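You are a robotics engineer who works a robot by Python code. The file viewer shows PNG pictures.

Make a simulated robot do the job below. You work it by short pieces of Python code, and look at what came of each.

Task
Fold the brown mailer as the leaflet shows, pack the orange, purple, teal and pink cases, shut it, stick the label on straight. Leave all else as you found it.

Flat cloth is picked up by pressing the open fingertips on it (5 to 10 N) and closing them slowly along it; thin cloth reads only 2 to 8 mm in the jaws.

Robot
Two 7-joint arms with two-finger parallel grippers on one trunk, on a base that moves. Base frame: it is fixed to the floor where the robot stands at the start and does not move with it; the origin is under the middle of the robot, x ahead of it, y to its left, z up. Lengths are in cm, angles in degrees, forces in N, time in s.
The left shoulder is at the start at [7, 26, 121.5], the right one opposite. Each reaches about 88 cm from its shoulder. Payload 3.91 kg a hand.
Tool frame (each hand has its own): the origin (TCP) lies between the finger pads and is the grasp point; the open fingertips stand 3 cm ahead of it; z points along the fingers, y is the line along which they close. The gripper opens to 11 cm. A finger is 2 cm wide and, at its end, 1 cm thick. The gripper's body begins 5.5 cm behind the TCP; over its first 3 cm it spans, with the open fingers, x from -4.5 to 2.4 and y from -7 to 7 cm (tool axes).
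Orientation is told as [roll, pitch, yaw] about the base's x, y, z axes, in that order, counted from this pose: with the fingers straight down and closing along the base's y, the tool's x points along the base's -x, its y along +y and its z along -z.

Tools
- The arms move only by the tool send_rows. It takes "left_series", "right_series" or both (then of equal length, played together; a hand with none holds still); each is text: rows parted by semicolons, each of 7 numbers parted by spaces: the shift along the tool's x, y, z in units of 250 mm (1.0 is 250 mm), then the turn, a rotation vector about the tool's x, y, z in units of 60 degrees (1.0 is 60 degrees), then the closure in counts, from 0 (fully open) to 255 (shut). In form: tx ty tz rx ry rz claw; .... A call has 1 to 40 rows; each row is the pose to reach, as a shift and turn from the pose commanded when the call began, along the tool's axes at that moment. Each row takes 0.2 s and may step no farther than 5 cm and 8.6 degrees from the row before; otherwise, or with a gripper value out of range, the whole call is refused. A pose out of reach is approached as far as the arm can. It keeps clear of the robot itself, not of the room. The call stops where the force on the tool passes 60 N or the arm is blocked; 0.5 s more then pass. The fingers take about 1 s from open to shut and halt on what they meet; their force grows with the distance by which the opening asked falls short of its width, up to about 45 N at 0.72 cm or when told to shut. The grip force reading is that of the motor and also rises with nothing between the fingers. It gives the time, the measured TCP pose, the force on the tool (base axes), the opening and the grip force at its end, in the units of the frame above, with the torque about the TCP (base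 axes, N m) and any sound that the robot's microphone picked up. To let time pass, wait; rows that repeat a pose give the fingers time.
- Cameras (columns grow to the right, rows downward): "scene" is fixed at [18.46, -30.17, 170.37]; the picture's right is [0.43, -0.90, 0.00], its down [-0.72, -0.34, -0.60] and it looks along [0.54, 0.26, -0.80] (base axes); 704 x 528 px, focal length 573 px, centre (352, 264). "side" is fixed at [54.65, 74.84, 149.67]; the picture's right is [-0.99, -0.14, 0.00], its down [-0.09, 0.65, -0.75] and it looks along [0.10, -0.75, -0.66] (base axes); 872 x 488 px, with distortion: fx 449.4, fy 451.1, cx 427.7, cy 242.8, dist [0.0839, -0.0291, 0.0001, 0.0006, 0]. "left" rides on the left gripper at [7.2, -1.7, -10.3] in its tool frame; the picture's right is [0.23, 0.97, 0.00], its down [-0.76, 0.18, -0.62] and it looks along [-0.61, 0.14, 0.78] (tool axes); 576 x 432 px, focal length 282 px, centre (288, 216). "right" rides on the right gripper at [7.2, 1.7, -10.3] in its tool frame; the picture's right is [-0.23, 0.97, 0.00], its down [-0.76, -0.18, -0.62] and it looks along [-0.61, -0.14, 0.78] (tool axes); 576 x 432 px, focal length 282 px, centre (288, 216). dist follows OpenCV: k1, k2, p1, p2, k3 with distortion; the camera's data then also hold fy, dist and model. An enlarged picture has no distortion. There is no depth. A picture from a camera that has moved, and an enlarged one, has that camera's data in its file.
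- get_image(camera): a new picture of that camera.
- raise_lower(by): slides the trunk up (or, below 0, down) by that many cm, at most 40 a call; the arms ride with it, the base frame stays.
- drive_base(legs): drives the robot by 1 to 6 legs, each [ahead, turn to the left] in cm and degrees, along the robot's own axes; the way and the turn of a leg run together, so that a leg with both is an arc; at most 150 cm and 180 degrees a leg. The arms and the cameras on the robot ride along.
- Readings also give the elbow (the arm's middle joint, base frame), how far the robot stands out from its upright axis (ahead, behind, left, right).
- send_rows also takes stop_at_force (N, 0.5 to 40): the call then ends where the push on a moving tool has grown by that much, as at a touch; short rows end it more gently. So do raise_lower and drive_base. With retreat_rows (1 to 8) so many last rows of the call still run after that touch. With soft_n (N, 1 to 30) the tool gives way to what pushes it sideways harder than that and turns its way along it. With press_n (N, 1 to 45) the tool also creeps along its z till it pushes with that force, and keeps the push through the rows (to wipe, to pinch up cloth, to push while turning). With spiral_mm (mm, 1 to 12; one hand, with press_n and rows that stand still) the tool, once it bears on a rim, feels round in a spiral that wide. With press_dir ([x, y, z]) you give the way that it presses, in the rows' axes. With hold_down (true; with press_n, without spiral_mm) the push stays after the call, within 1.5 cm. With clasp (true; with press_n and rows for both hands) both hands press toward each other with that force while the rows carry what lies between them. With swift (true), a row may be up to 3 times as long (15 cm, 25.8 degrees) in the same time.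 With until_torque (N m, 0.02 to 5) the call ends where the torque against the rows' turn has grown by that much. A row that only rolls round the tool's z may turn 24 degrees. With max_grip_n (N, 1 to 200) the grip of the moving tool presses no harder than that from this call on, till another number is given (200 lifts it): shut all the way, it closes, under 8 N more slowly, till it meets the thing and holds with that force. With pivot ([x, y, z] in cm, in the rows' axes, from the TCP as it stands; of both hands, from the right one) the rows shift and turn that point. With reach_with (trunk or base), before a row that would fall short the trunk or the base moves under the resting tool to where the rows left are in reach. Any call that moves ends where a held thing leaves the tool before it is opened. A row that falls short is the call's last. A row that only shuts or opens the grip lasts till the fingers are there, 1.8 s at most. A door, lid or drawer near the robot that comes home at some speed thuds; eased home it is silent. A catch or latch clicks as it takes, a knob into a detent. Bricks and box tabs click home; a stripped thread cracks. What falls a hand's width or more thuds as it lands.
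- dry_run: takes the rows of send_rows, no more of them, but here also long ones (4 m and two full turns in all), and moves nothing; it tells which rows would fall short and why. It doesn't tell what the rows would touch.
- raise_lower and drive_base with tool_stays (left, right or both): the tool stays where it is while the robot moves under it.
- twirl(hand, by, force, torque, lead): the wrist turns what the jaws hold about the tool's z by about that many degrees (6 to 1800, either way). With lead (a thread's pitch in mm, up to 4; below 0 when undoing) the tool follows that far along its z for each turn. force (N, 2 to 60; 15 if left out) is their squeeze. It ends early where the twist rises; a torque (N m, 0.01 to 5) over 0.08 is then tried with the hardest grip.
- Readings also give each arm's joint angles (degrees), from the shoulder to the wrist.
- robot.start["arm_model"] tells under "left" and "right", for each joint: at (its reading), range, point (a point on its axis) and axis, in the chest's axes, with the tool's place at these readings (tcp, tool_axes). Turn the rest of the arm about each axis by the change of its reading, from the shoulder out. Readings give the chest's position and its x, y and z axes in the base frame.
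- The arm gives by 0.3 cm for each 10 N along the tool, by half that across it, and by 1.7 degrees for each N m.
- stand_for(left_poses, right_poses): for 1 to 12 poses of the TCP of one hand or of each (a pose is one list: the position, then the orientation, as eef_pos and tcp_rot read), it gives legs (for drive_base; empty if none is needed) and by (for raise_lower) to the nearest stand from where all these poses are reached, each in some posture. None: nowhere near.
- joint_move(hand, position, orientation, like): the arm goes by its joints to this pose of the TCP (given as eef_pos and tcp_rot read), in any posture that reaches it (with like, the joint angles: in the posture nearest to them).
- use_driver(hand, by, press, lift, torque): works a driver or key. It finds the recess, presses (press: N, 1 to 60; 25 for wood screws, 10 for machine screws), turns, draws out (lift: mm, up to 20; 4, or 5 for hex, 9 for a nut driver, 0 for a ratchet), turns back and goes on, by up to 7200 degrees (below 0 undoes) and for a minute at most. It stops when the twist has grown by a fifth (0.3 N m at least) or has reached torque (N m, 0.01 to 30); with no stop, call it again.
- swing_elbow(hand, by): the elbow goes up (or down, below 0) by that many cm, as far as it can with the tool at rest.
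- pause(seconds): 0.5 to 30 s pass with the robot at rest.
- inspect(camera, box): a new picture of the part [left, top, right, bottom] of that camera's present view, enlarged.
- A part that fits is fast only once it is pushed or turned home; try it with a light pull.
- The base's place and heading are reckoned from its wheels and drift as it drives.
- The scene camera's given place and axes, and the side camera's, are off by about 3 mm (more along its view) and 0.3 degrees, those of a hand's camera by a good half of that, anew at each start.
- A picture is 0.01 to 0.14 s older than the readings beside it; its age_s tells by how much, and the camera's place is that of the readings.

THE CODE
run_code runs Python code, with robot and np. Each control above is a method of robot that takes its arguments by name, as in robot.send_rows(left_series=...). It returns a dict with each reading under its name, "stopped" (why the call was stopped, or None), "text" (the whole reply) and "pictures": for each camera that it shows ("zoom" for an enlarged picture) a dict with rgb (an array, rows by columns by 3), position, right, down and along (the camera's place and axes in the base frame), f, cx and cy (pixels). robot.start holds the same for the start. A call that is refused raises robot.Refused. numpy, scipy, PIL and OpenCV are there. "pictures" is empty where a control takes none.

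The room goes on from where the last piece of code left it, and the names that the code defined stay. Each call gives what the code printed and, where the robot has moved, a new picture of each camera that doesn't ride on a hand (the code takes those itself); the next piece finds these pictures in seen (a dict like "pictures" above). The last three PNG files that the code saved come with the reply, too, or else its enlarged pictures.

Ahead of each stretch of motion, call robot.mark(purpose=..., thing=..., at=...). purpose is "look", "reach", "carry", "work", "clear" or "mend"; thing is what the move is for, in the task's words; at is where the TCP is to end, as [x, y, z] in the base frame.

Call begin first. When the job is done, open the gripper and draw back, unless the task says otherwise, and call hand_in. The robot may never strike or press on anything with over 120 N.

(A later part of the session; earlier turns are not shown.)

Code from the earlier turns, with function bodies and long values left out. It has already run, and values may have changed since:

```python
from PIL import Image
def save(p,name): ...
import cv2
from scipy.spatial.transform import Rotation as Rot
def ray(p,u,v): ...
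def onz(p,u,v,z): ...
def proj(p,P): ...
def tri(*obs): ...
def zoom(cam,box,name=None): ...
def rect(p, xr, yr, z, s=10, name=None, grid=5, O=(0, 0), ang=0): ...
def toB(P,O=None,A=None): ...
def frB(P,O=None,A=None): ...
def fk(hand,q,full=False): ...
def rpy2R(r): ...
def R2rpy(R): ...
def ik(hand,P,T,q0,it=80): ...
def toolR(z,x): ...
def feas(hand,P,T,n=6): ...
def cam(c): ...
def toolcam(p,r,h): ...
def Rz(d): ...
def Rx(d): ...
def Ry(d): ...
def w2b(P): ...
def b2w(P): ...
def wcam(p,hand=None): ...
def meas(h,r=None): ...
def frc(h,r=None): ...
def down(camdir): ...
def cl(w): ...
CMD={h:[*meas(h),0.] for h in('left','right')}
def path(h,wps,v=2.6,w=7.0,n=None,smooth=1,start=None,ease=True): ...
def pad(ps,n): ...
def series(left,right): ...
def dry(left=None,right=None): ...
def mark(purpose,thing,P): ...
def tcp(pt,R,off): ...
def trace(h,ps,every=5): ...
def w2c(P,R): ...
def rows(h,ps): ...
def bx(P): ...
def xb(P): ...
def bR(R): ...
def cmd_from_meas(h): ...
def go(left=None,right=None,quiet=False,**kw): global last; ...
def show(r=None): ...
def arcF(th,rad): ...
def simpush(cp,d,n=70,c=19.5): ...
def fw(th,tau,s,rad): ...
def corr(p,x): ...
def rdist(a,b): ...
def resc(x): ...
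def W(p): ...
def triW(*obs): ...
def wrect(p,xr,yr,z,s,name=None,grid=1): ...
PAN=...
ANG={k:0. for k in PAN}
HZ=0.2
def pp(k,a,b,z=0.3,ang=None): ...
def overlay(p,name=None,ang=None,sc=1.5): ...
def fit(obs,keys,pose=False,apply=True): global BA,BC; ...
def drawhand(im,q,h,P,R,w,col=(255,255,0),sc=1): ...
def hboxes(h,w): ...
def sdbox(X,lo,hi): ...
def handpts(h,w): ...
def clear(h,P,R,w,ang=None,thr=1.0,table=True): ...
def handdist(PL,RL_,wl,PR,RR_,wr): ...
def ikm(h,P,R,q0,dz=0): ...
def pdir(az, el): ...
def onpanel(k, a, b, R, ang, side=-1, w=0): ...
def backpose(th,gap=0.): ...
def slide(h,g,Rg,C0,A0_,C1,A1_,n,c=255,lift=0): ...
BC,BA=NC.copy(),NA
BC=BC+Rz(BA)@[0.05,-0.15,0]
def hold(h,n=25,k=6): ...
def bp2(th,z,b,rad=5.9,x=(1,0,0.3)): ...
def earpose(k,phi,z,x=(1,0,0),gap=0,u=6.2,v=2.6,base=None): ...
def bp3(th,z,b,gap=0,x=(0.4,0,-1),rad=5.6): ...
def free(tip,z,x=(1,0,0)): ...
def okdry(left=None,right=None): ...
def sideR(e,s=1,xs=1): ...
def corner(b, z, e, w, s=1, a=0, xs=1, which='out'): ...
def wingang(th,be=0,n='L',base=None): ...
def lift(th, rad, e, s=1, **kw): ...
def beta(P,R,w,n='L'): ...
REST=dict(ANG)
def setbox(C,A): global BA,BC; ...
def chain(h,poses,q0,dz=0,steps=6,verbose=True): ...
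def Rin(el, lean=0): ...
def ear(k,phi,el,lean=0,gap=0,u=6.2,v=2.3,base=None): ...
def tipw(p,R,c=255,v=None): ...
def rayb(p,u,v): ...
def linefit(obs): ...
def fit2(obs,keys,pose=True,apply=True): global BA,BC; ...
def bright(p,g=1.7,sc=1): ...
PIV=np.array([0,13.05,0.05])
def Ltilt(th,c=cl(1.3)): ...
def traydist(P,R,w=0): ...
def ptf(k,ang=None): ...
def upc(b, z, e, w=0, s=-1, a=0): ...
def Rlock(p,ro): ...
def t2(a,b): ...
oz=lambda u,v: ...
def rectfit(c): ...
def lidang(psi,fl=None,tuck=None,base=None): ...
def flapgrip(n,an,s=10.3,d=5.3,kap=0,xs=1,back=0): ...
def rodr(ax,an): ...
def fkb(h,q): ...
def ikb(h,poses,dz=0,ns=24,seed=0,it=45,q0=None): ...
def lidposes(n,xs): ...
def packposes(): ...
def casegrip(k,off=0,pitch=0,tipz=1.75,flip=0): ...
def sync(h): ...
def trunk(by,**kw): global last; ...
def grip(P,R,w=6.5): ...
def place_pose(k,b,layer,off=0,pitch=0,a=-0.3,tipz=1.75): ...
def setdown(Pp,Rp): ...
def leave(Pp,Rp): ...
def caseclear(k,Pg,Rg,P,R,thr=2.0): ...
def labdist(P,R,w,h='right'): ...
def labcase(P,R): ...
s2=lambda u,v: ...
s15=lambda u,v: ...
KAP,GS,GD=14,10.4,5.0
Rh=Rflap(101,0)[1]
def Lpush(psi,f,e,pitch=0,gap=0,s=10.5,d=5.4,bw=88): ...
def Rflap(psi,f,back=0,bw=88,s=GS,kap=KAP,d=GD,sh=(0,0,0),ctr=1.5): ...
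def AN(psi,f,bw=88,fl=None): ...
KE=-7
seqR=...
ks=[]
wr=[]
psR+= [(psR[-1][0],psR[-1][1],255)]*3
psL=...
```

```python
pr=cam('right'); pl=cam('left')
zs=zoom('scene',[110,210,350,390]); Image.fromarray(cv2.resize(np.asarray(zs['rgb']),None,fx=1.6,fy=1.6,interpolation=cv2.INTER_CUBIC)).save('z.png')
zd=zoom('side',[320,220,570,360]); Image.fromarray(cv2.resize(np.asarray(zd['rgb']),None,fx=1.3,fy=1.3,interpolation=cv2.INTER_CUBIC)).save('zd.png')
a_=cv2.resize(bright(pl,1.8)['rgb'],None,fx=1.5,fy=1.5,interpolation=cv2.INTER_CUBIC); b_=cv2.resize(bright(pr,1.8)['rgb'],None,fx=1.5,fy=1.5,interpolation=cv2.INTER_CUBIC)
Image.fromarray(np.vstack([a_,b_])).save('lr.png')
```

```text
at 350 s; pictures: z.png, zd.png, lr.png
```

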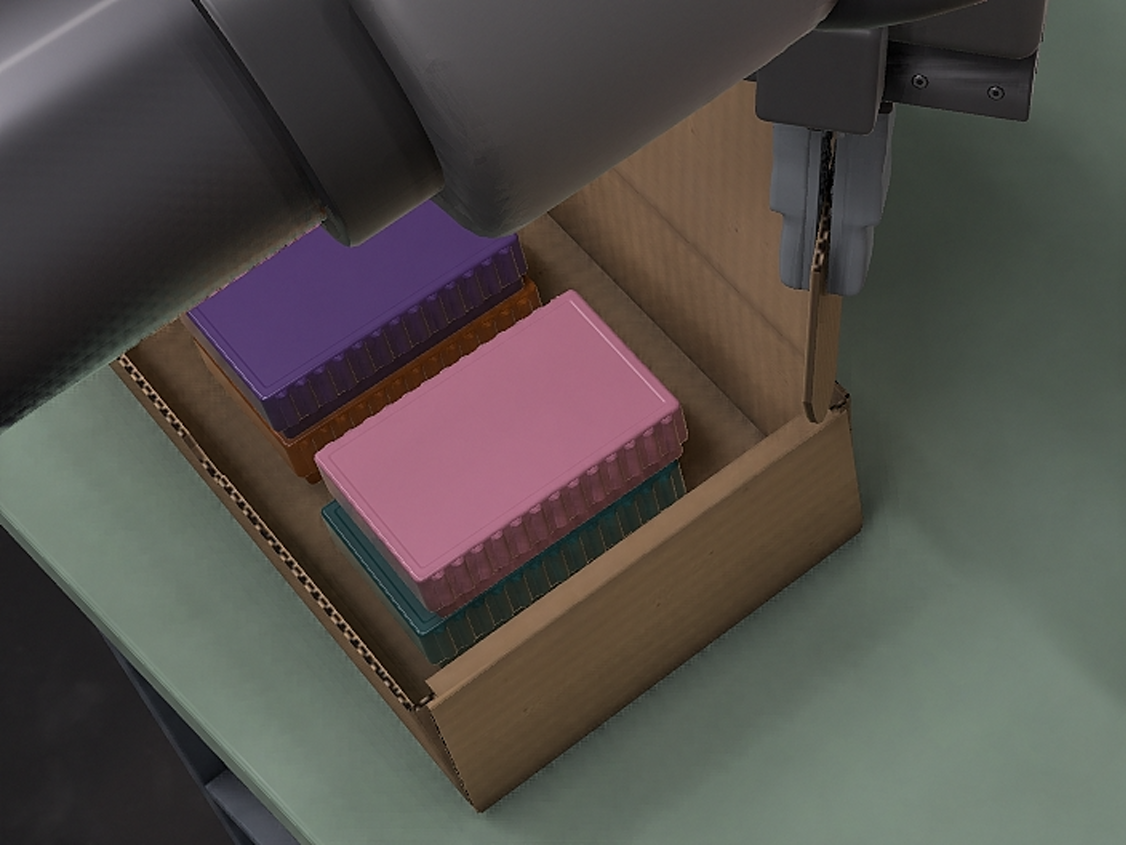

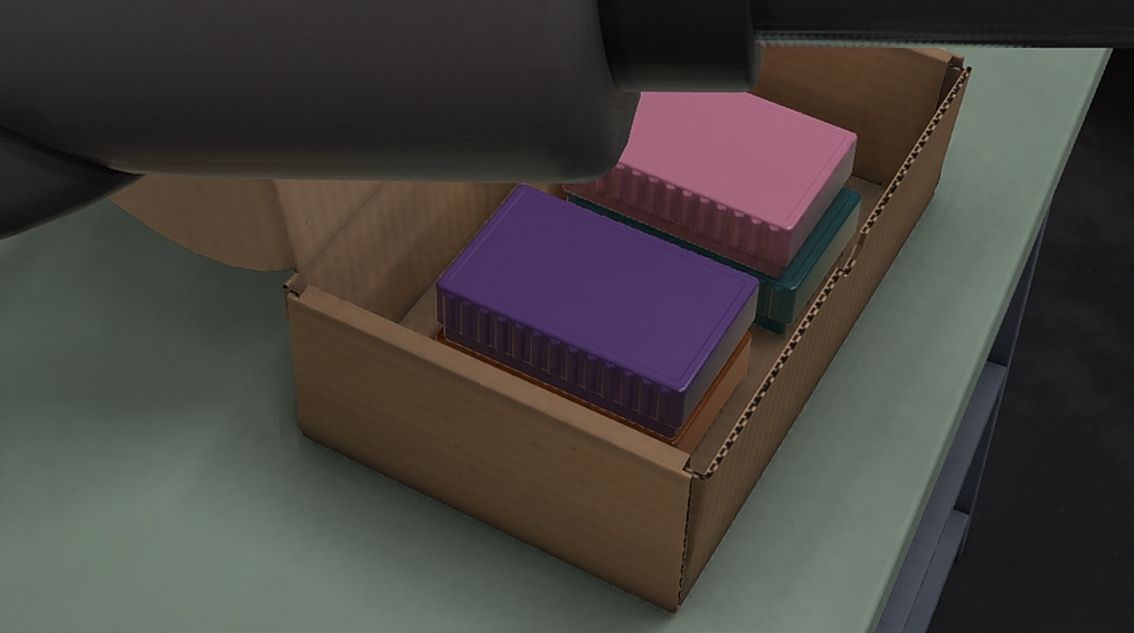

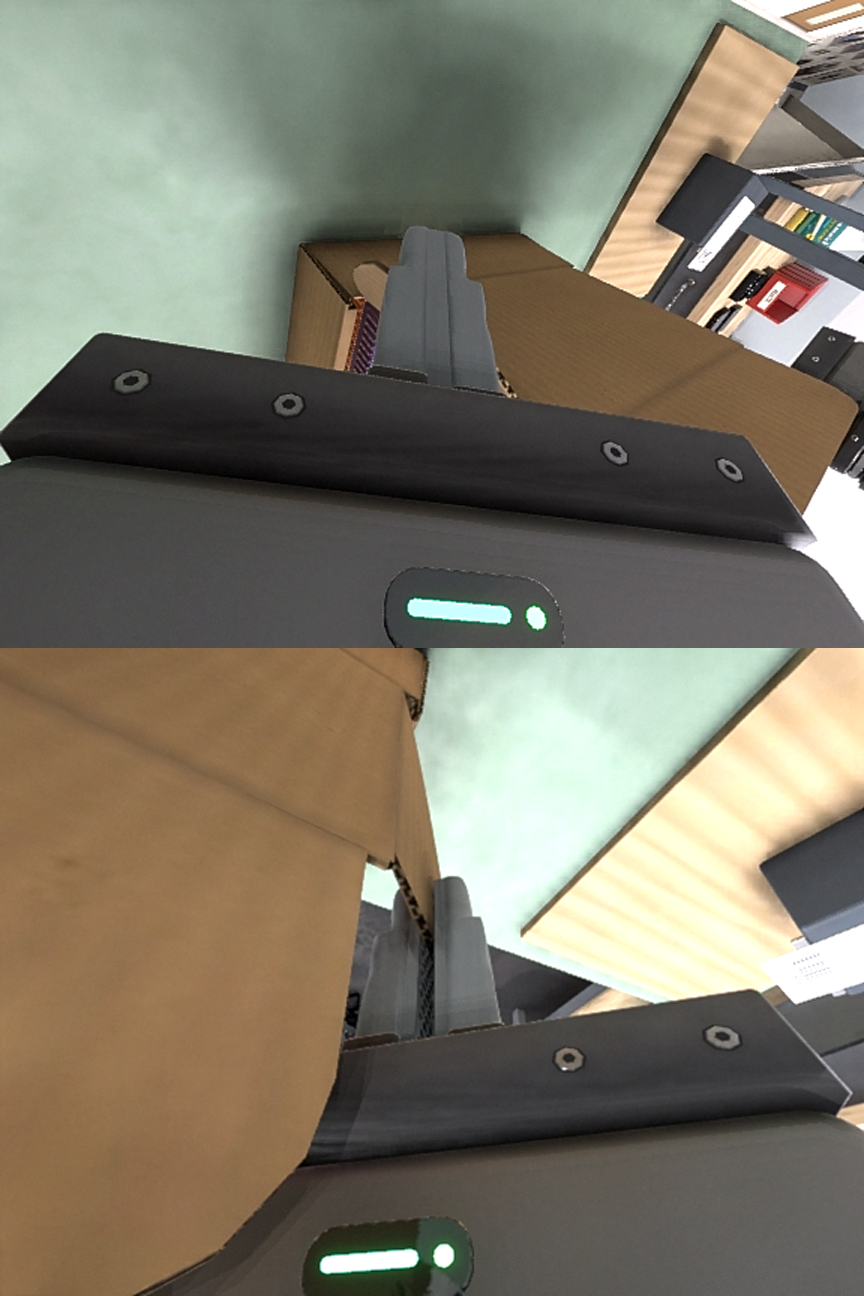

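```python
ANG.update(AN(98,52,fl=-55)); s16=lambda u,v:(u/1.6,v/1.6); s13=lambda u,v:(u/1.3,v/1.3)
obs=[(zs,'outR',(-8.25,-12.9,.05),s16(481,811)),(zs,'outR',(8.25,-12.9,.05),s16(862,526)),(zs,'outR',(-8.25,-20.65,.05),s16(428,707)),(zs,'outR',(8.25,-20.65,.05),s16(849,404)),
 (zs,'front',(-15.9,-12.5,.18),s16(417,708)),(zs,'back',(15.9,-12.5,.18),s16(848,396)),(zs,'flR',(28.8,-18.7,.18),s16(816,268)),(zs,'flR',(22.8,-18.7,.18),s16(808,403)),
 (zd,'outL',(-8.25,12.9,.05),s13(676,611)),(zd,'outL',(8.25,12.9,.05),s13(303,432)),(zd,'outL',(-8.25,20.65,.05),s13(692,476)),(zd,'outL',(8.25,20.65,.05),s13(288,296)),(zd,'front',(-15.9,12.5,.18),s13(704,477)),(zd,'front',(-15.9,-12.5,.18),s13(970,69)),(zd,'back',(15.9,12.5,.18),s13(285,288)),
 (zd,'flL',(22.8,18.7),(19.7,16.9),s13(112,200)),(zd,'lid',(16,11.75),(31,11.75),s13(272,181)),
 (pr,'lid',(31.9,-11.75,.05),s15(389,866-648)),(pr,'lid',(31.9,11,.05),(31.9,-11,.05),s15(2,681-648)),(pr,'tuck',(37.3,-11.3,.05),s15(337,1072-648)),(pr,'tuck',(39.1,-9.5,.05),s15(223,1247-648)),(pr,'back',(15.9,-12.5,.05),s15(416,718-648)),
 (pl,'lid',(31.9,-11.75,.05),s15(742,347)),(pl,'outR',(8.25,-12.9,.05),s15(519,234)),(pl,'outL',(8.25,12.9,.05),s15(300,243))]
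fit2(obs,['front','back','lid','flL','flR','tuck']); print('psi',180-ANG['back']-ANG['lid'])
Rr,t=ptf('flR'); P,R=meas('right'); print('tip in flap',(Rr.T@(xb(P+3*R[:,2])-t)).round(2)); print((Rr.T@Rz(-BA)@R).round(3))
overlay(pr,'r.png'); overlay(zs,'z.png',None,1.5)
print(clear('left',*meas('left'),0,ANG,3),clear('right',P,R,0.3,ANG,3))
```

```text
{'front': 86.3, 'back': 87.0, 'lid': -7.62, 'flL': -52.85, 'flR': 46.85, 'tuck': -12.14, 'a': -7.5, 'b': -1.79, 'rot': -4.69} res [0.17 0.21 0.05 0.34 0.23 0.22 0.2  0.21 0.09 0.08 0.18 0.01 0.12 0.18
 0.2  0.   0.2  0.06 0.01 0.37 1.   0.64 0.3  0.59 0.17]
psi 100.6188117647187
tip in flap [ 26.48 -16.14   0.05]
[[-0.089  0.023 -0.996]
 [ 0.996 -0.01  -0.09 ]
 [-0.012 -1.    -0.022]]
{'flL': (0.3, 'fin+')} {'lid': (2.7, 'mnt-'), 'tuck': (0.7, 'cam'), 'flR': (-0.1, 'tip-')}
at 350 s; pictures: r.png, z.png
```

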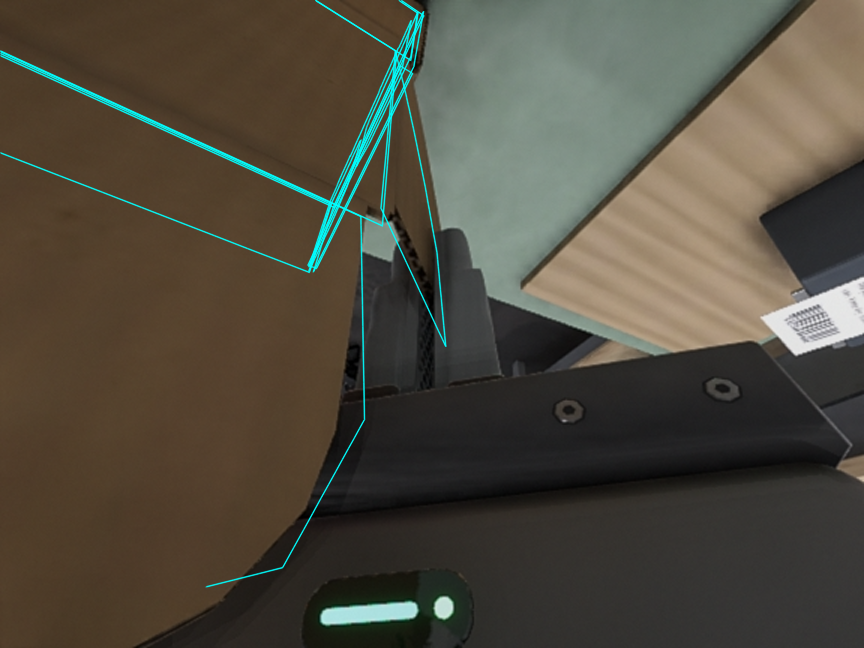

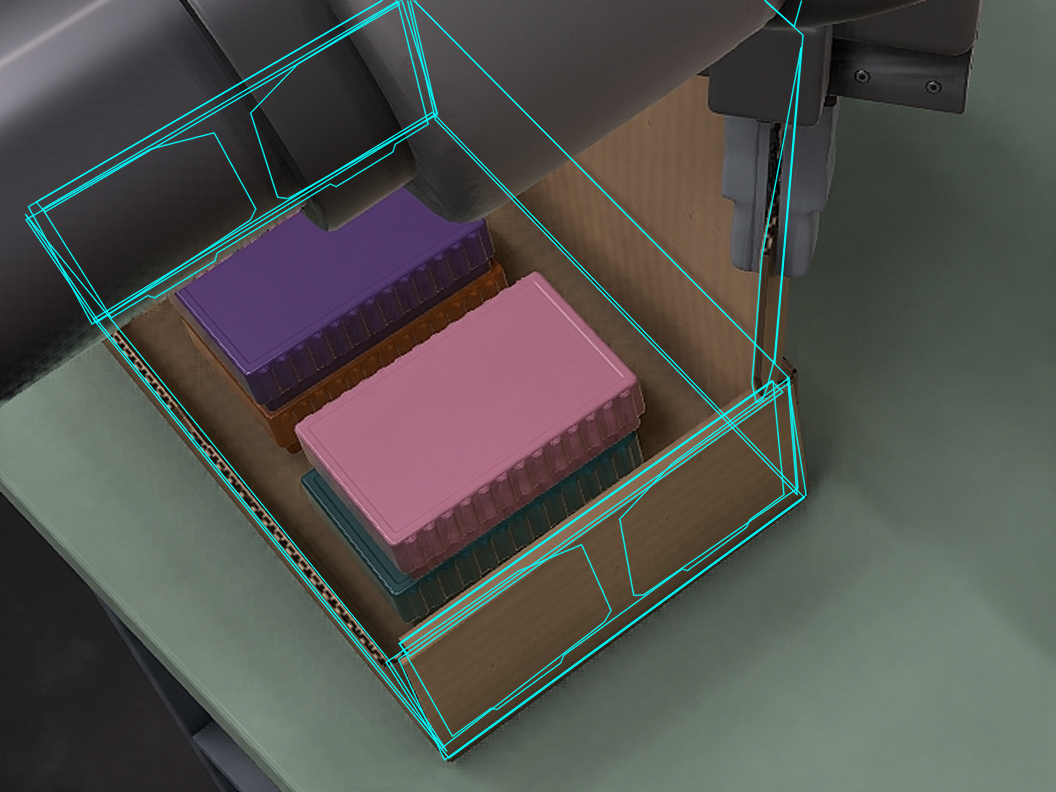

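```python
ANG['pitch']=0.;REST['pitch']=0.
PIVF=np.array([-8.2,0,0.05])
def ptf(k,ang=None):
    ang=ANG if ang is None else ang
    par,hp,ax,_=PAN[k]
    if par is None:
        Rr=Rx(-ang['floor']); R2=Ry(-ang.get('pitch',0)); return R2@Rr,R2@(PIV-Rr@PIV-PIVF)+PIVF
    Rp,tp=ptf(par,ang); Rr=Rot.from_rotvec(np.radians(ang[k])*np.array([*ax,0.])).as_matrix(); h=np.array([*hp,HZ])
    return Rp@Rr,Rp@(h-Rr@h)+tp
obs2=[o for o in obs if not(o[1]=='tuck' and o[2][0]>39)]+[(pr,'flR',(31.3,-11.75,.18),(28.8,-18.7,.18),s15(425,930-648)),(pr,'flR',(31.3,-11.75,.18),s15(395,860-648))]
ANG['tuck']=0
fit2(obs2,['floor','pitch','front','back','lid','flL','flR','tuck']); print('psi',180-ANG['back']-ANG['lid'])
Rr,t=ptf('flR'); P,R=meas('right'); print('tip in flap',(Rr.T@(xb(P+3*R[:,2])-t)).round(2)); print((Rr.T@Rz(-BA)@R).round(3))
overlay(pr,'r.png'); overlay(zs,'z.png',None,1.5); overlay(pl,'l.png')
```

```text
{'floor': -0.15, 'pitch': 0.22, 'front': 86.36, 'back': 87.09, 'lid': -7.99, 'flL': -53.38, 'flR': 46.63, 'tuck': -7.35, 'a': -7.48, 'b': -1.72, 'rot': -4.5} res [0.12 0.12 0.07 0.3  0.2  0.23 0.17 0.17 0.12 0.11 0.17 0.04 0.09 0.13
 0.19 0.   0.2  0.11 0.02 0.14 0.7  0.3  0.56 0.09 0.11 0.26]
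psi 100.89917159075047
tip in flap [ 26.48 -16.19   0.05]
[[-0.09   0.025 -0.996]
 [ 0.996 -0.018 -0.09 ]
 [-0.02  -1.    -0.024]]
at 350 s; pictures: r.png, z.png, l.png
```

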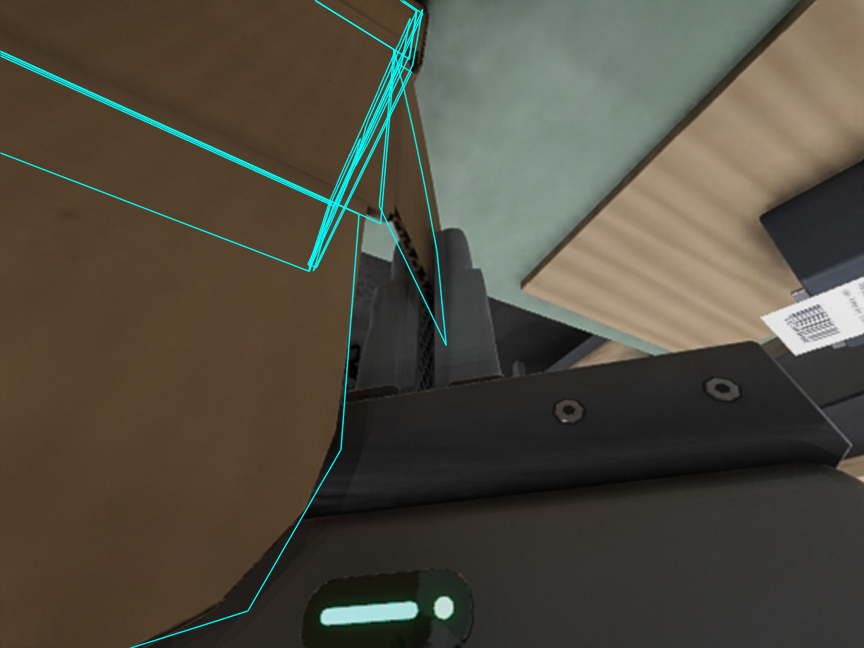

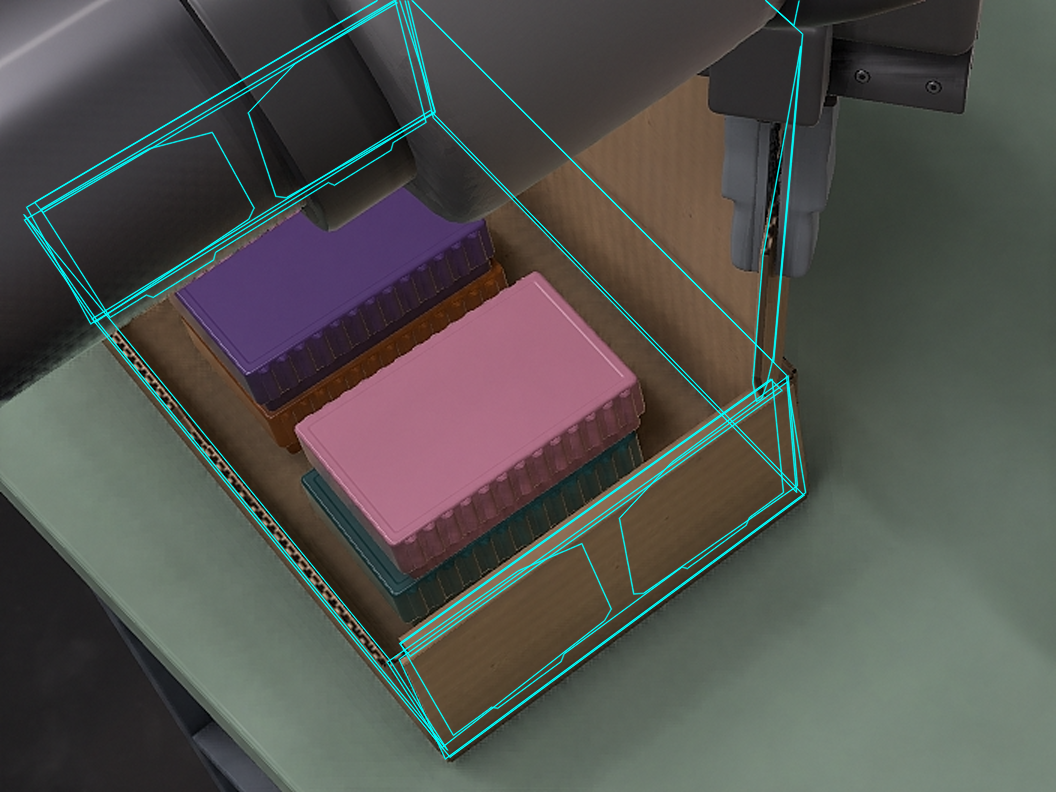

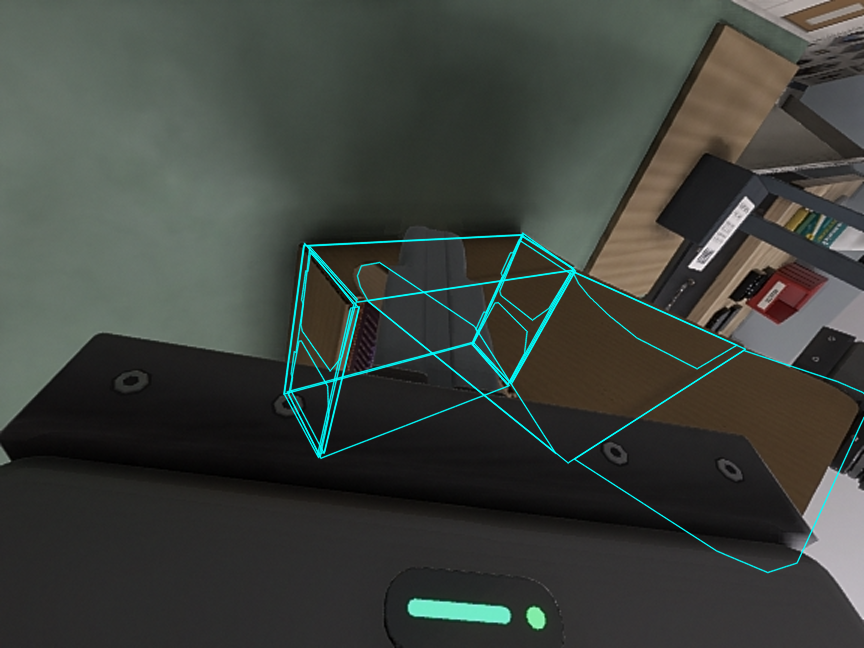

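```python
ANG['floor']=0;ANG['pitch']=0;ANG['tuck']=0; REST.update(ANG)
def RG(psi,f,bw=87,back=0): return flapgrip('R',AN(psi,f,bw),xs=-1,kap=-5.2,d=4.44,s=10.58,back=back)
P,R=RG(100.9,46.6); print((P-CMD['right'][0]).round(2),np.degrees(Rot.from_matrix(R@CMD['right'][1].T).as_rotvec()).round(1),(P-meas('right')[0]).round(2))
print(xb(CMD['left'][0]+3*CMD['left'][1][:,2]))
wl=[tipw((14.3,16.6,17.5),sideR(52,1),255,1.5),Lpush(98,5,50,bw=87)[:2]+(255,1.5),Lpush(97,35,38,bw=87)[:2]+(255,1.5)]
psL=path('left',wl,w=5)
psR=path('right',[(*RG(100,58),255),(*RG(98.5,72),255),(*RG(97,86),255)],n=len(psL))
print(len(psL),clear('right',*psR[-1][:2],0.3,AN(97,86,87),2))
if okdry(psL,psR):
    mark('work','brown mailer: lid flaps',psL[-1][0])
    r=go(psL,psR); an=AN(97,86,87,fl=35); pr=cam('right'); overlay(pr,'r.png',an); pl=cam('left'); overlay(pl,'l.png',an); overlay(cam('side'),'d.png',an)
```

```text
[0.19 0.03 0.08] [2.1 1.4 0.8] [0.07 0.09 0.01]
[17.57766696 16.03003015 17.        ]
10 {'tuck': (0.9, 'body'), 'flR': (0.0, 'tip+')}
left box [ 7.76 19.29 20.49] err [-0.05 -0.02 -0.01] rerr [0.1 0.2 0.2] F [ 0.4 -0.5 -0.6] T [ 0.03  0.01 -0.01] w 0.0 gf 31.5 q [79, 43, -103, 86, -34, 32, -42]
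right box [  6.1  -12.07  21.98] err [ 0.06 -0.02  0.02] rerr [-0.2  0.3 -0. ] F [-0.  -0.2  0.8] T [-0.28  0.09  0.12] w 0.23 gf 17.9 q [98, 14, -115, 88, -71, 20, -16]
t 352.5 chest z 139.13 stopped:  []
at 353 s; pictures: scene, side, r.png, l.png, d.png
```

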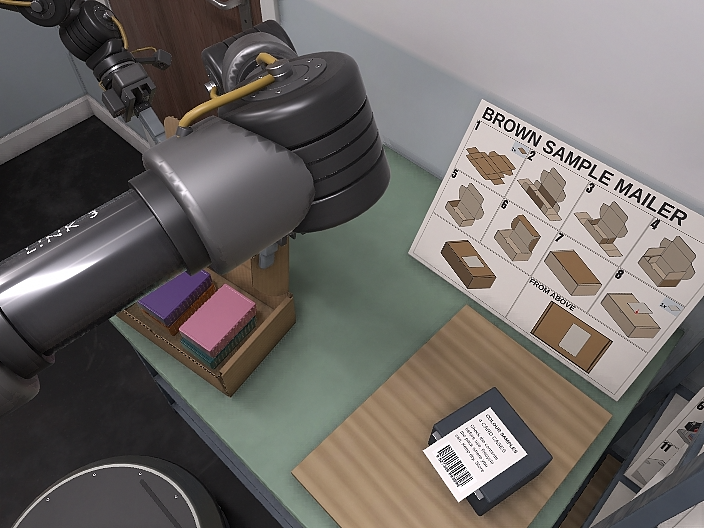

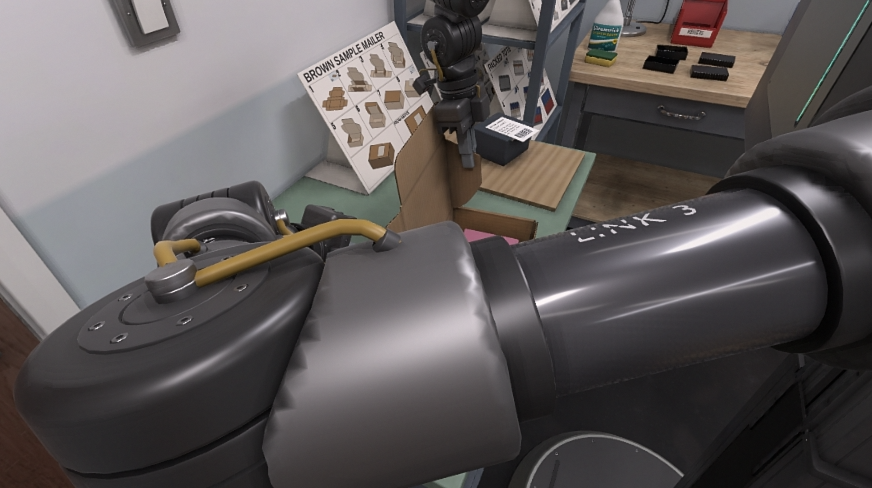

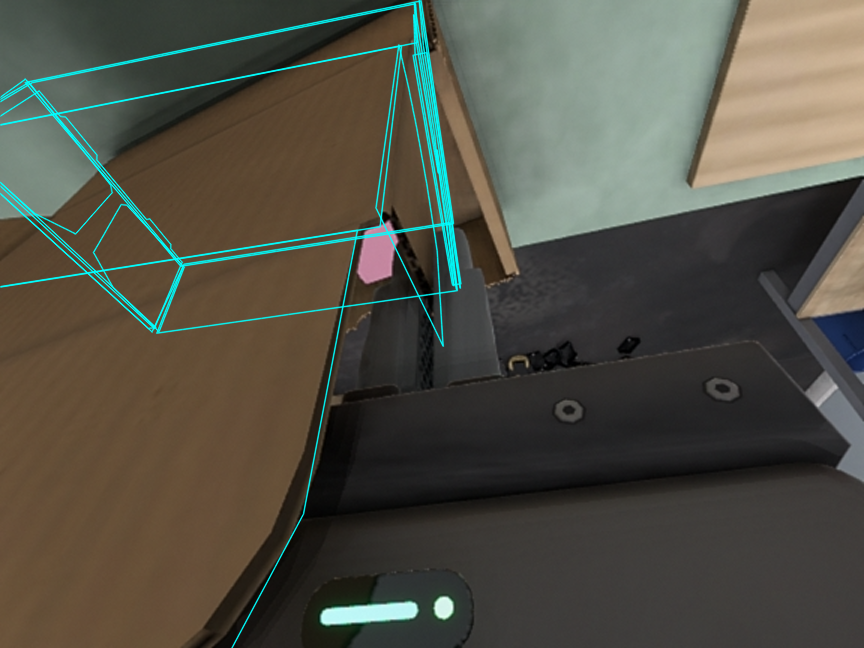

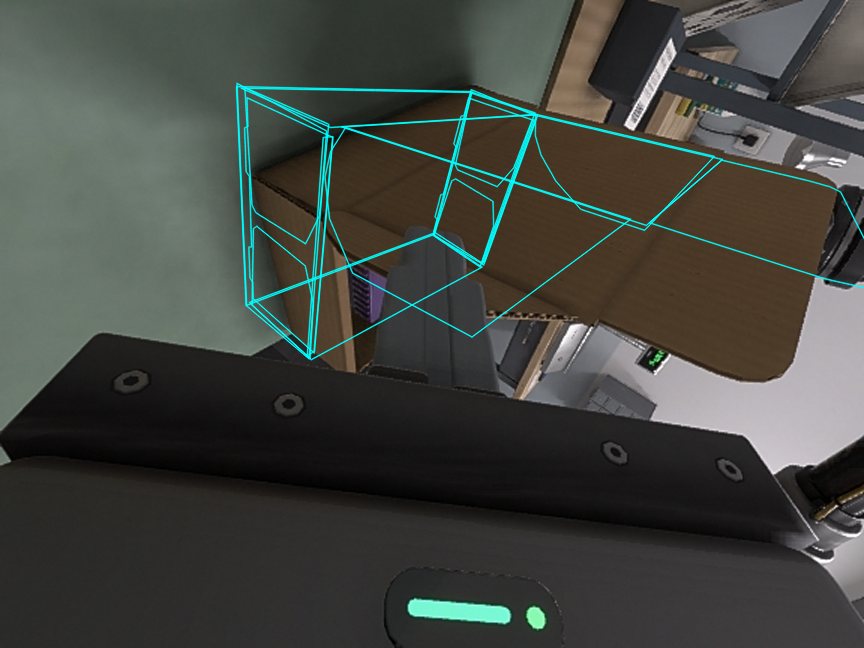

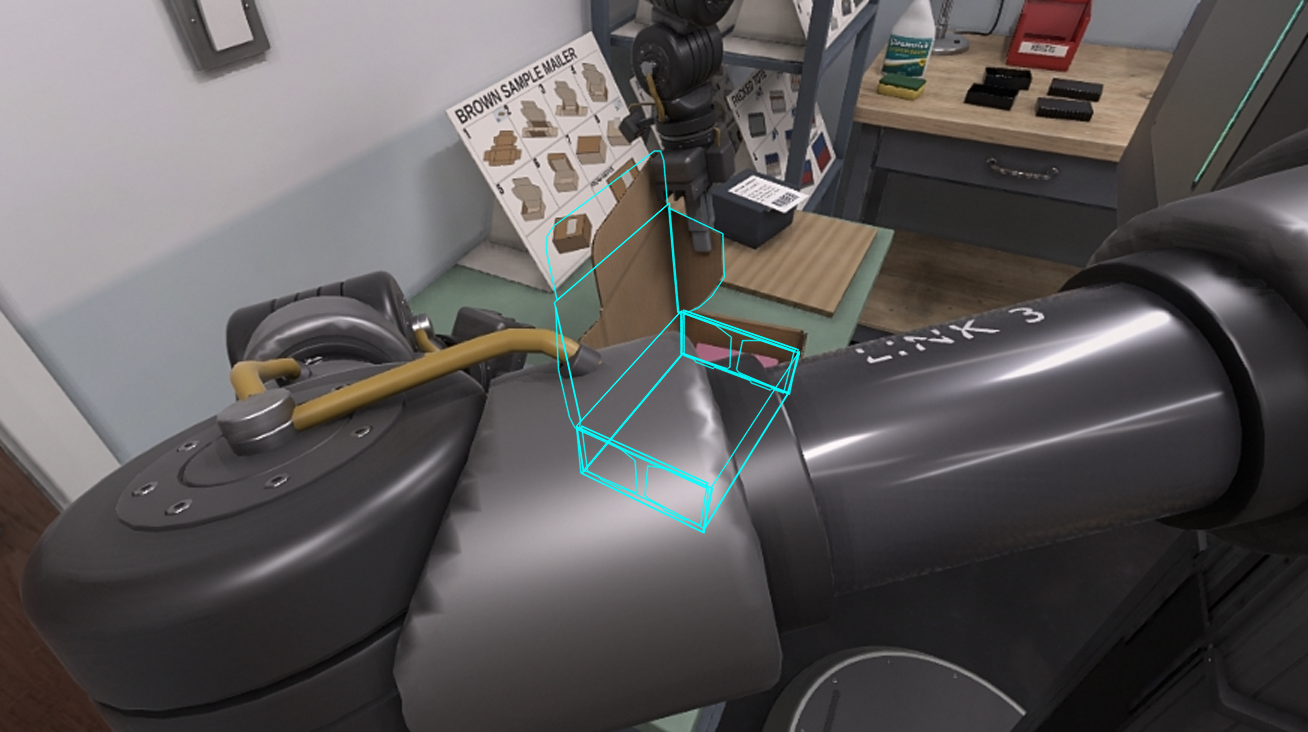

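```python
zs=zoom('scene',[90,230,330,410]); Image.fromarray(cv2.resize(np.asarray(zs['rgb']),None,fx=1.6,fy=1.6,interpolation=cv2.INTER_CUBIC)).save('z.png')
zd=zoom('side',[340,90,560,260]); Image.fromarray(cv2.resize(np.asarray(zd['rgb']),None,fx=1.3,fy=1.3,interpolation=cv2.INTER_CUBIC)).save('zd.png')
a_=cv2.resize(bright(pl,1.8)['rgb'],None,fx=1.5,fy=1.5,interpolation=cv2.INTER_CUBIC); b_=cv2.resize(bright(pr,1.8)['rgb'],None,fx=1.5,fy=1.5,interpolation=cv2.INTER_CUBIC)
Image.fromarray(np.vstack([a_,b_])).save('lr.png')
```

```text
at 353 s; pictures: z.png, zd.png, lr.png
```

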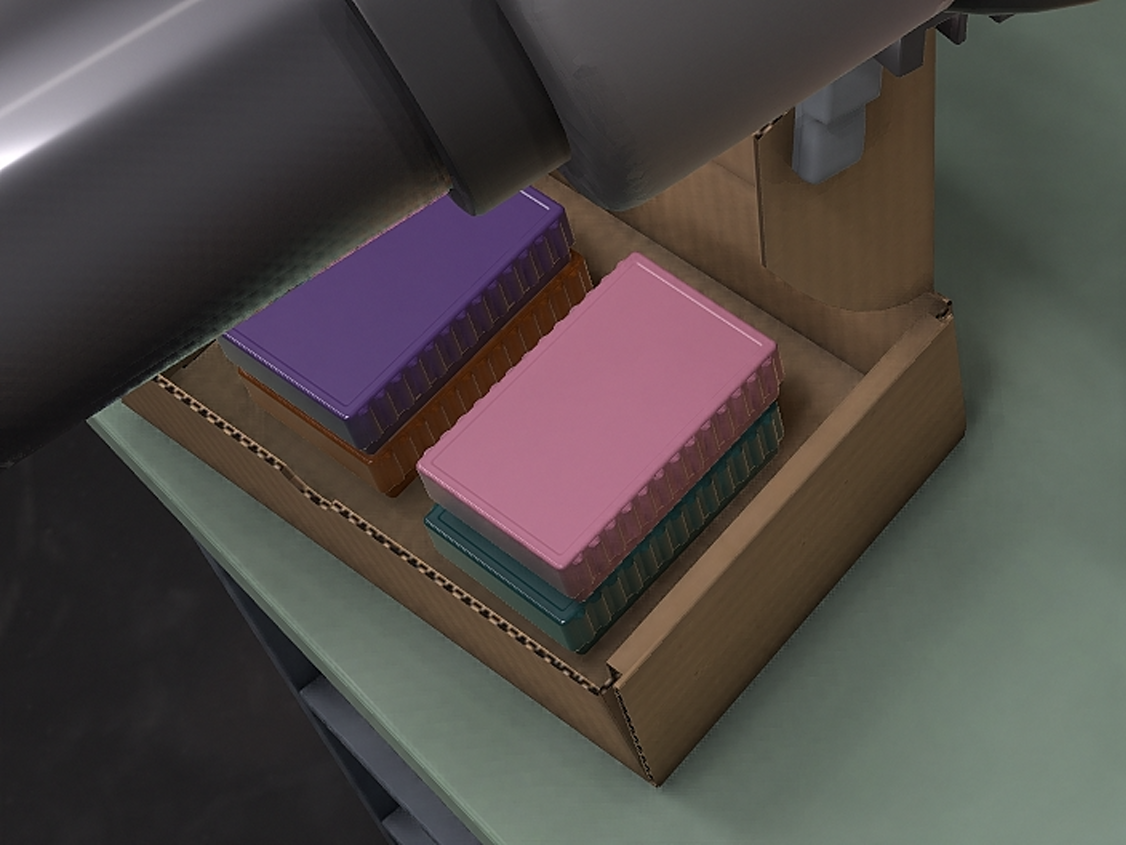

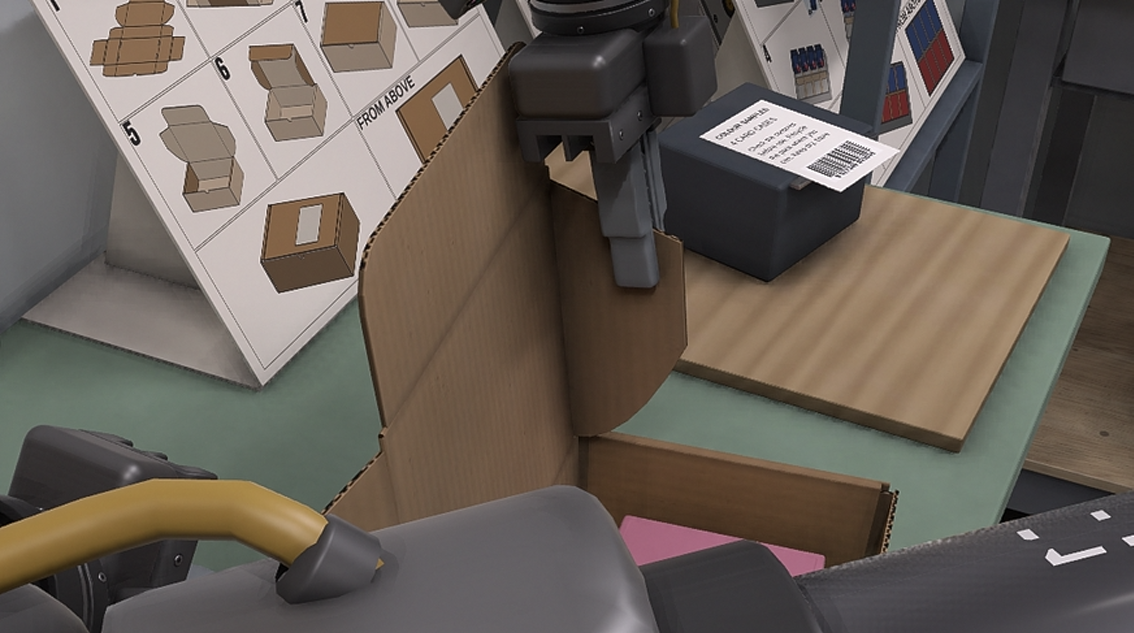

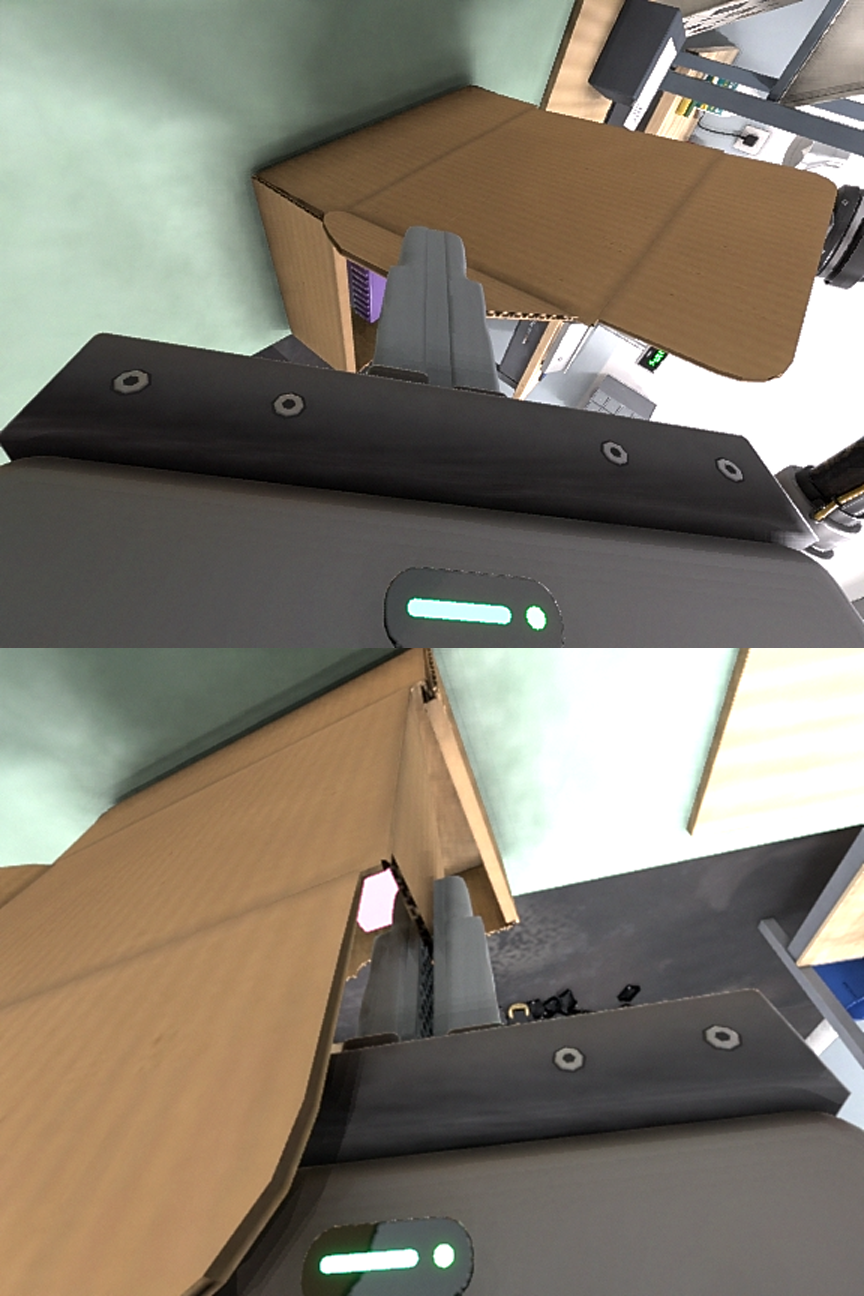

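```python
ANG.update(AN(97,98,87,fl=-15)); setbox((-10.3,-3.5),9)
obs=[(zs,'outR',(-8.25,-12.9,.05),s16(657,787)),(zs,'outR',(8.25,-12.9,.05),s16(965,433)),(zs,'outR',(-8.25,-20.65,.05),s16(613,685)),(zs,'outR',(8.25,-20.65,.05),s16(953,316)),
 (zs,'front',(-15.9,-12.5,.18),s16(601,691)),(zs,'front',(-15.9,-12.5,.18),(-15.9,12.5,.18),s16(159,379)),(zs,'back',(15.9,-12.5,.18),s16(952,302)),(zs,'flR',(28.8,-18.7,.18),s16(756,136)),(zs,'flR',(22.8,-18.7,.18),s16(762,265)),
 (zd,'flR',(28.8,-18.7,.18),s13(681,239)),(zd,'flR',(22.8,-18.7,.18),s13(687,345)),(zd,'lid',(31.9,11.75,.18),s13(380,434)),(zd,'flL',(31.3,11.75,.18),(28.8,18.7,.18),s13(327,511)),(zd,'tuck',(39.1,9.5,.18),(39.1,-9.5,.18),s13(440,140)),(zd,'front',(-15.9,-12.5,.18),s13(896,493)),
 (pr,'lid',(31.9,-11.75,.05),s15(383,862-648)),(pr,'outR',(-8.25,-20.65,.05),s15(519,921-648)),(pr,'outL',(8.25,12.9,.05),s15(108,811-648)),
 (pl,'lid',(31.9,-11.75,.05),s15(723,152)),(pl,'lid',(31.9,11.75,.05),s15(597,323)),(pl,'outR',(8.25,-12.9,.05),s15(472,86)),(pl,'outL',(8.25,12.9,.05),s15(253,178)),(pl,'flL',(31.3,11.75,.18),(28.8,18.7,.18),s15(488,313))]
fit2(obs,['front','back','lid','flL','flR','tuck']); print('psi',180-ANG['back']-ANG['lid'])
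Rr,t=ptf('flR'); P,R=meas('right'); print('tip in flap',(Rr.T@(xb(P+3*R[:,2])-t)).round(2)); print((Rr.T@Rz(-BA)@R).round(3))
overlay(pr,'r.png'); overlay(pl,'l.png')
print(clear('left',*meas('left'),0,ANG,3),clear('right',P,R,0.3,ANG,3)); print([bx((a,b,0)).round(1) for a,b in((-8.2,13),(8.2,13),(-8.2,-13),(8.2,-13))]); Pl,Rl=meas('left'); print(xb(Pl+3*Rl[:,2]))
```

```text
{'front': 86.86, 'back': 84.29, 'lid': -1.22, 'flL': -29.4, 'flR': 98.62, 'tuck': -2.23, 'a': -10.19, 'b': -4.14, 'rot': 8.68} res [0.23 0.25 0.21 0.15 0.09 0.02 0.04 0.11 0.12 0.09 0.09 0.51 0.13 0.
 0.3  0.38 0.1  0.34 0.15 0.39 0.34 0.12 0.05]
psi 96.93496423014126
tip in flap [ 26.51 -16.41   0.21]
[[-0.098 -0.024 -0.995]
 [ 0.995 -0.009 -0.098]
 [-0.007 -1.     0.025]]
{'flL': (-0.3, 'tip+')} {'lid': (2.7, 'mnt-'), 'tuck': (0.3, 'body'), 'flR': (-0.0, 'fin-')}
[array([-20.3,   7.5,   0. ]), array([-4. ,  9.9,  0. ]), array([-16.3, -18.2,   0. ]), array([ -0.1, -15.8,   0. ])]
[14.46312464 16.70033133 18.63890365]
at 353 s; pictures: r.png, l.png
```

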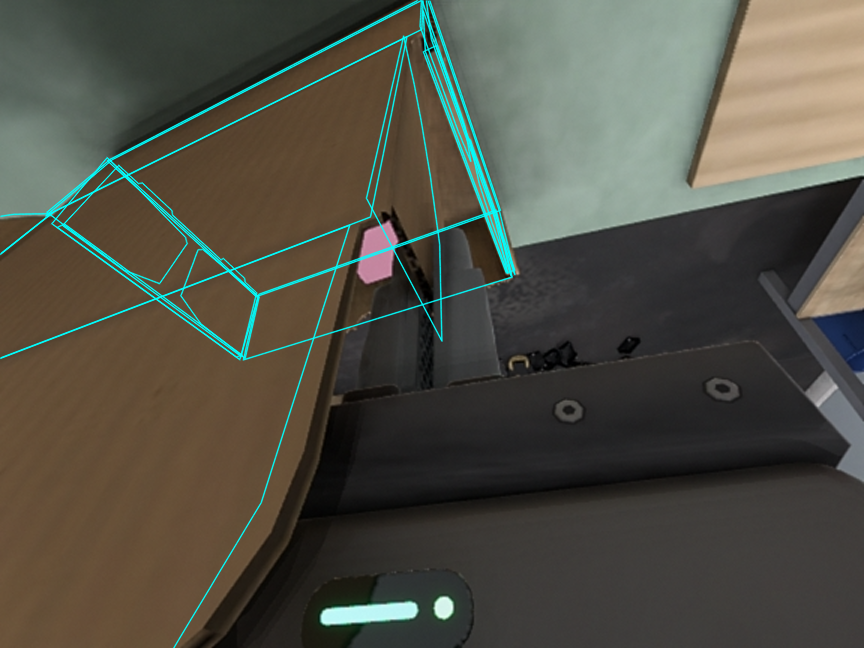

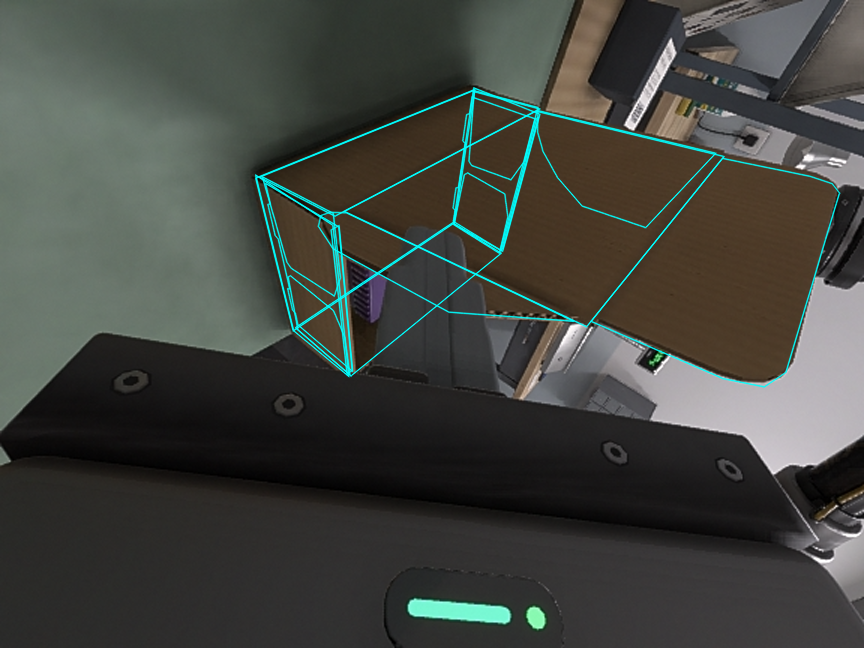

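```python
print(PAN)
print(ANG,REST,BC,BA)
show()
ps=cam('scene');pd=cam('side');pl=cam('left');pr=cam('right')
overlay(ps,'a.png',sc=1.6);overlay(pd,'b.png',sc=1.6)
Image.fromarray(np.hstack([pl['rgb'],pr['rgb']]).astype(np.uint8)).save('c.png')
```

```text
{'floor': (None, None, None, [(-8.1, -12.85), (8.1, -12.85), (8.1, 12.85), (-8.1, 12.85)]), 'front': ('floor', (-8.1, 0), (0, 1), [(-8.1, -12.5), (-15.9, -12.5), (-15.9, 12.5), (-8.1, 12.5)]), 'back': ('floor', (8.1, 0), (0, -1), [(8.1, -12.5), (15.9, -12.5), (15.9, 12.5), (8.1, 12.5)]), 'lid': ('back', (15.9, 0), (0, -1), [(15.9, -11.75), (31.9, -11.75), (31.9, 11.75), (15.9, 11.75)]), 'tuck': ('lid', (31.9, 0), (0, -1), [(31.9, -11.3), (37.3, -11.3), (38.6, -10.8), (39.1, -9.5), (39.1, 9.5), (38.6, 10.8), (37.3, 11.3), (31.9, 11.3)]), 'efL': ('front', (0, 12.55), (1, 0), [(-8.4, 12.55), (-8.4, 19.8), (-8.8, 20.2), (-14.05, 20.2), (-15.25, 17.8), (-15.7, 12.55)]), 'ebL': ('back', (0, 12.55), (1, 0), [(8.4, 12.55), (8.4, 19.8), (8.8, 20.2), (14.05, 20.2), (15.25, 17.8), (15.7, 12.55)]), 'outL': ('floor', (0, 12.85), (1, 0), [(-8.25, 12.85), (-8.25, 20.65), (8.25, 20.65), (8.25, 12.85)]), 'topL': ('outL', (0, 20.65), (1, 0), [(-7.9, 20.65), (-7.9, 21.3), (7.9, 21.3), (7.9, 20.65)]), 'inL': ('topL', (0, 21.3), (1, 0), [(-7.9, 21.3), (-7.55, 28.85), (-5.9, 28.85), (-5.7, 29.2), (-2.9, 29.2), (-2.7, 28.85), (2.7, 28.85), (2.9, 29.2), (5.7, 29.2), (5.9, 28.85), (7.55, 28.85), (7.9, 21.3)]), 'flL': ('lid', (0, 11.75), (1, 0), [(16.15, 11.75), (16.6, 13.5), (17.6, 15), (19.7, 16.9), (22.8, 18.7), (28.8, 18.7), (31.3, 11.75)]), 'efR': ('front', (0, -12.55), (-1, 0), [(-8.4, -12.55), (-8.4, -19.8), (-8.8, -20.2), (-14.05, -20.2), (-15.25, -17.8), (-15.7, -12.55)]), 'ebR': ('back', (0, -12.55), (-1, 0), [(8.4, -12.55), (8.4,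 -19.8), (8.8, -20.2), (14.05, -20.2), (15.25, -17.8), (15.7, -12.55)]), 'outR': ('floor', (0, -12.85), (-1, 0), [(-8.25, -12.85), (-8.25, -20.65), (8.25, -20.65), (8.25, -12.85)]), 'topR': ('outR', (0, -20.65), (-1, 0), [(-7.9, -20.65), (-7.9, -21.3), (7.9, -21.3), (7.9, -20.65)]), 'inR': ('topR', (0, -21.3), (-1, 0), [(-7.9, -21.3), (-7.55, -28.85), (-5.9, -28.85), (-5.7, -29.2), (-2.9, -29.2), (-2.7, -28.85), (2.7, -28.85), (2.9, -29.2), (5.7, -29.2), (5.9, -28.85), (7.55, -28.85), (7.9, -21.3)]), 'flR': ('lid', (0, -11.75), (-1, 0), [(16.15, -11.75), (16.6, -13.5), (17.6, -15), (19.7, -16.9), (22.8, -18.7), (28.8, -18.7), (31.3, -11.75)])}
{'floor': 0, 'front': np.float64(86.85998995300466), 'back': np.float64(84.28709949105513), 'lid': np.float64(-1.2220637211963914), 'tuck': np.float64(-2.2313529922733824), 'efL': 90, 'ebL': 90, 'outL': 90, 'topL': 90, 'inL': 90, 'flL': np.float64(-29.397313119710624), 'efR': 90, 'ebR': 90, 'outR': 90, 'topR': 90, 'inR': 90, 'flR': np.float64(98.62330850149334), 'pitch': 0} {'floor': 0, 'front': np.float64(86.35839276453406), 'back': np.float64(87.08600617500541), 'lid': np.float64(-7.985177765755877), 'tuck': 0, 'efL': 90, 'ebL': 90, 'outL': 90, 'topL': 90, 'inL': 90, 'flL': np.float64(-53.37539810317862), 'efR': 90, 'ebR': 90, 'outR': 90, 'topR': 90, 'inR': 90, 'flR': np.float64(46.63317262636223), 'pitch': 0} [-10.18834909  -4.13989437   0.        ] 8.67836831550913
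left box [15.   19.   20.49] err [-0.05 -0.02 -0.01] rerr [0.1 0.2 0.2] F [ 0.4 -0.5 -0.6] T [ 0.03  0.01 -0.01] w 0.0 gf 31.5 q [79, 43, -103, 86, -34, 32, -42]
right box [  6.23 -11.16  21.98] err [ 0.06 -0.02  0.02] rerr [-0.2  0.3 -0. ] F [-0.  -0.2  0.8] T [-0.28  0.09  0.12] w 0.23 gf 17.9 q [98, 14, -115, 88, -71, 20, -16]
t 352.5 chest z 139.13 stopped:  []
at 353 s; pictures: a.png, b.png, c.png
```

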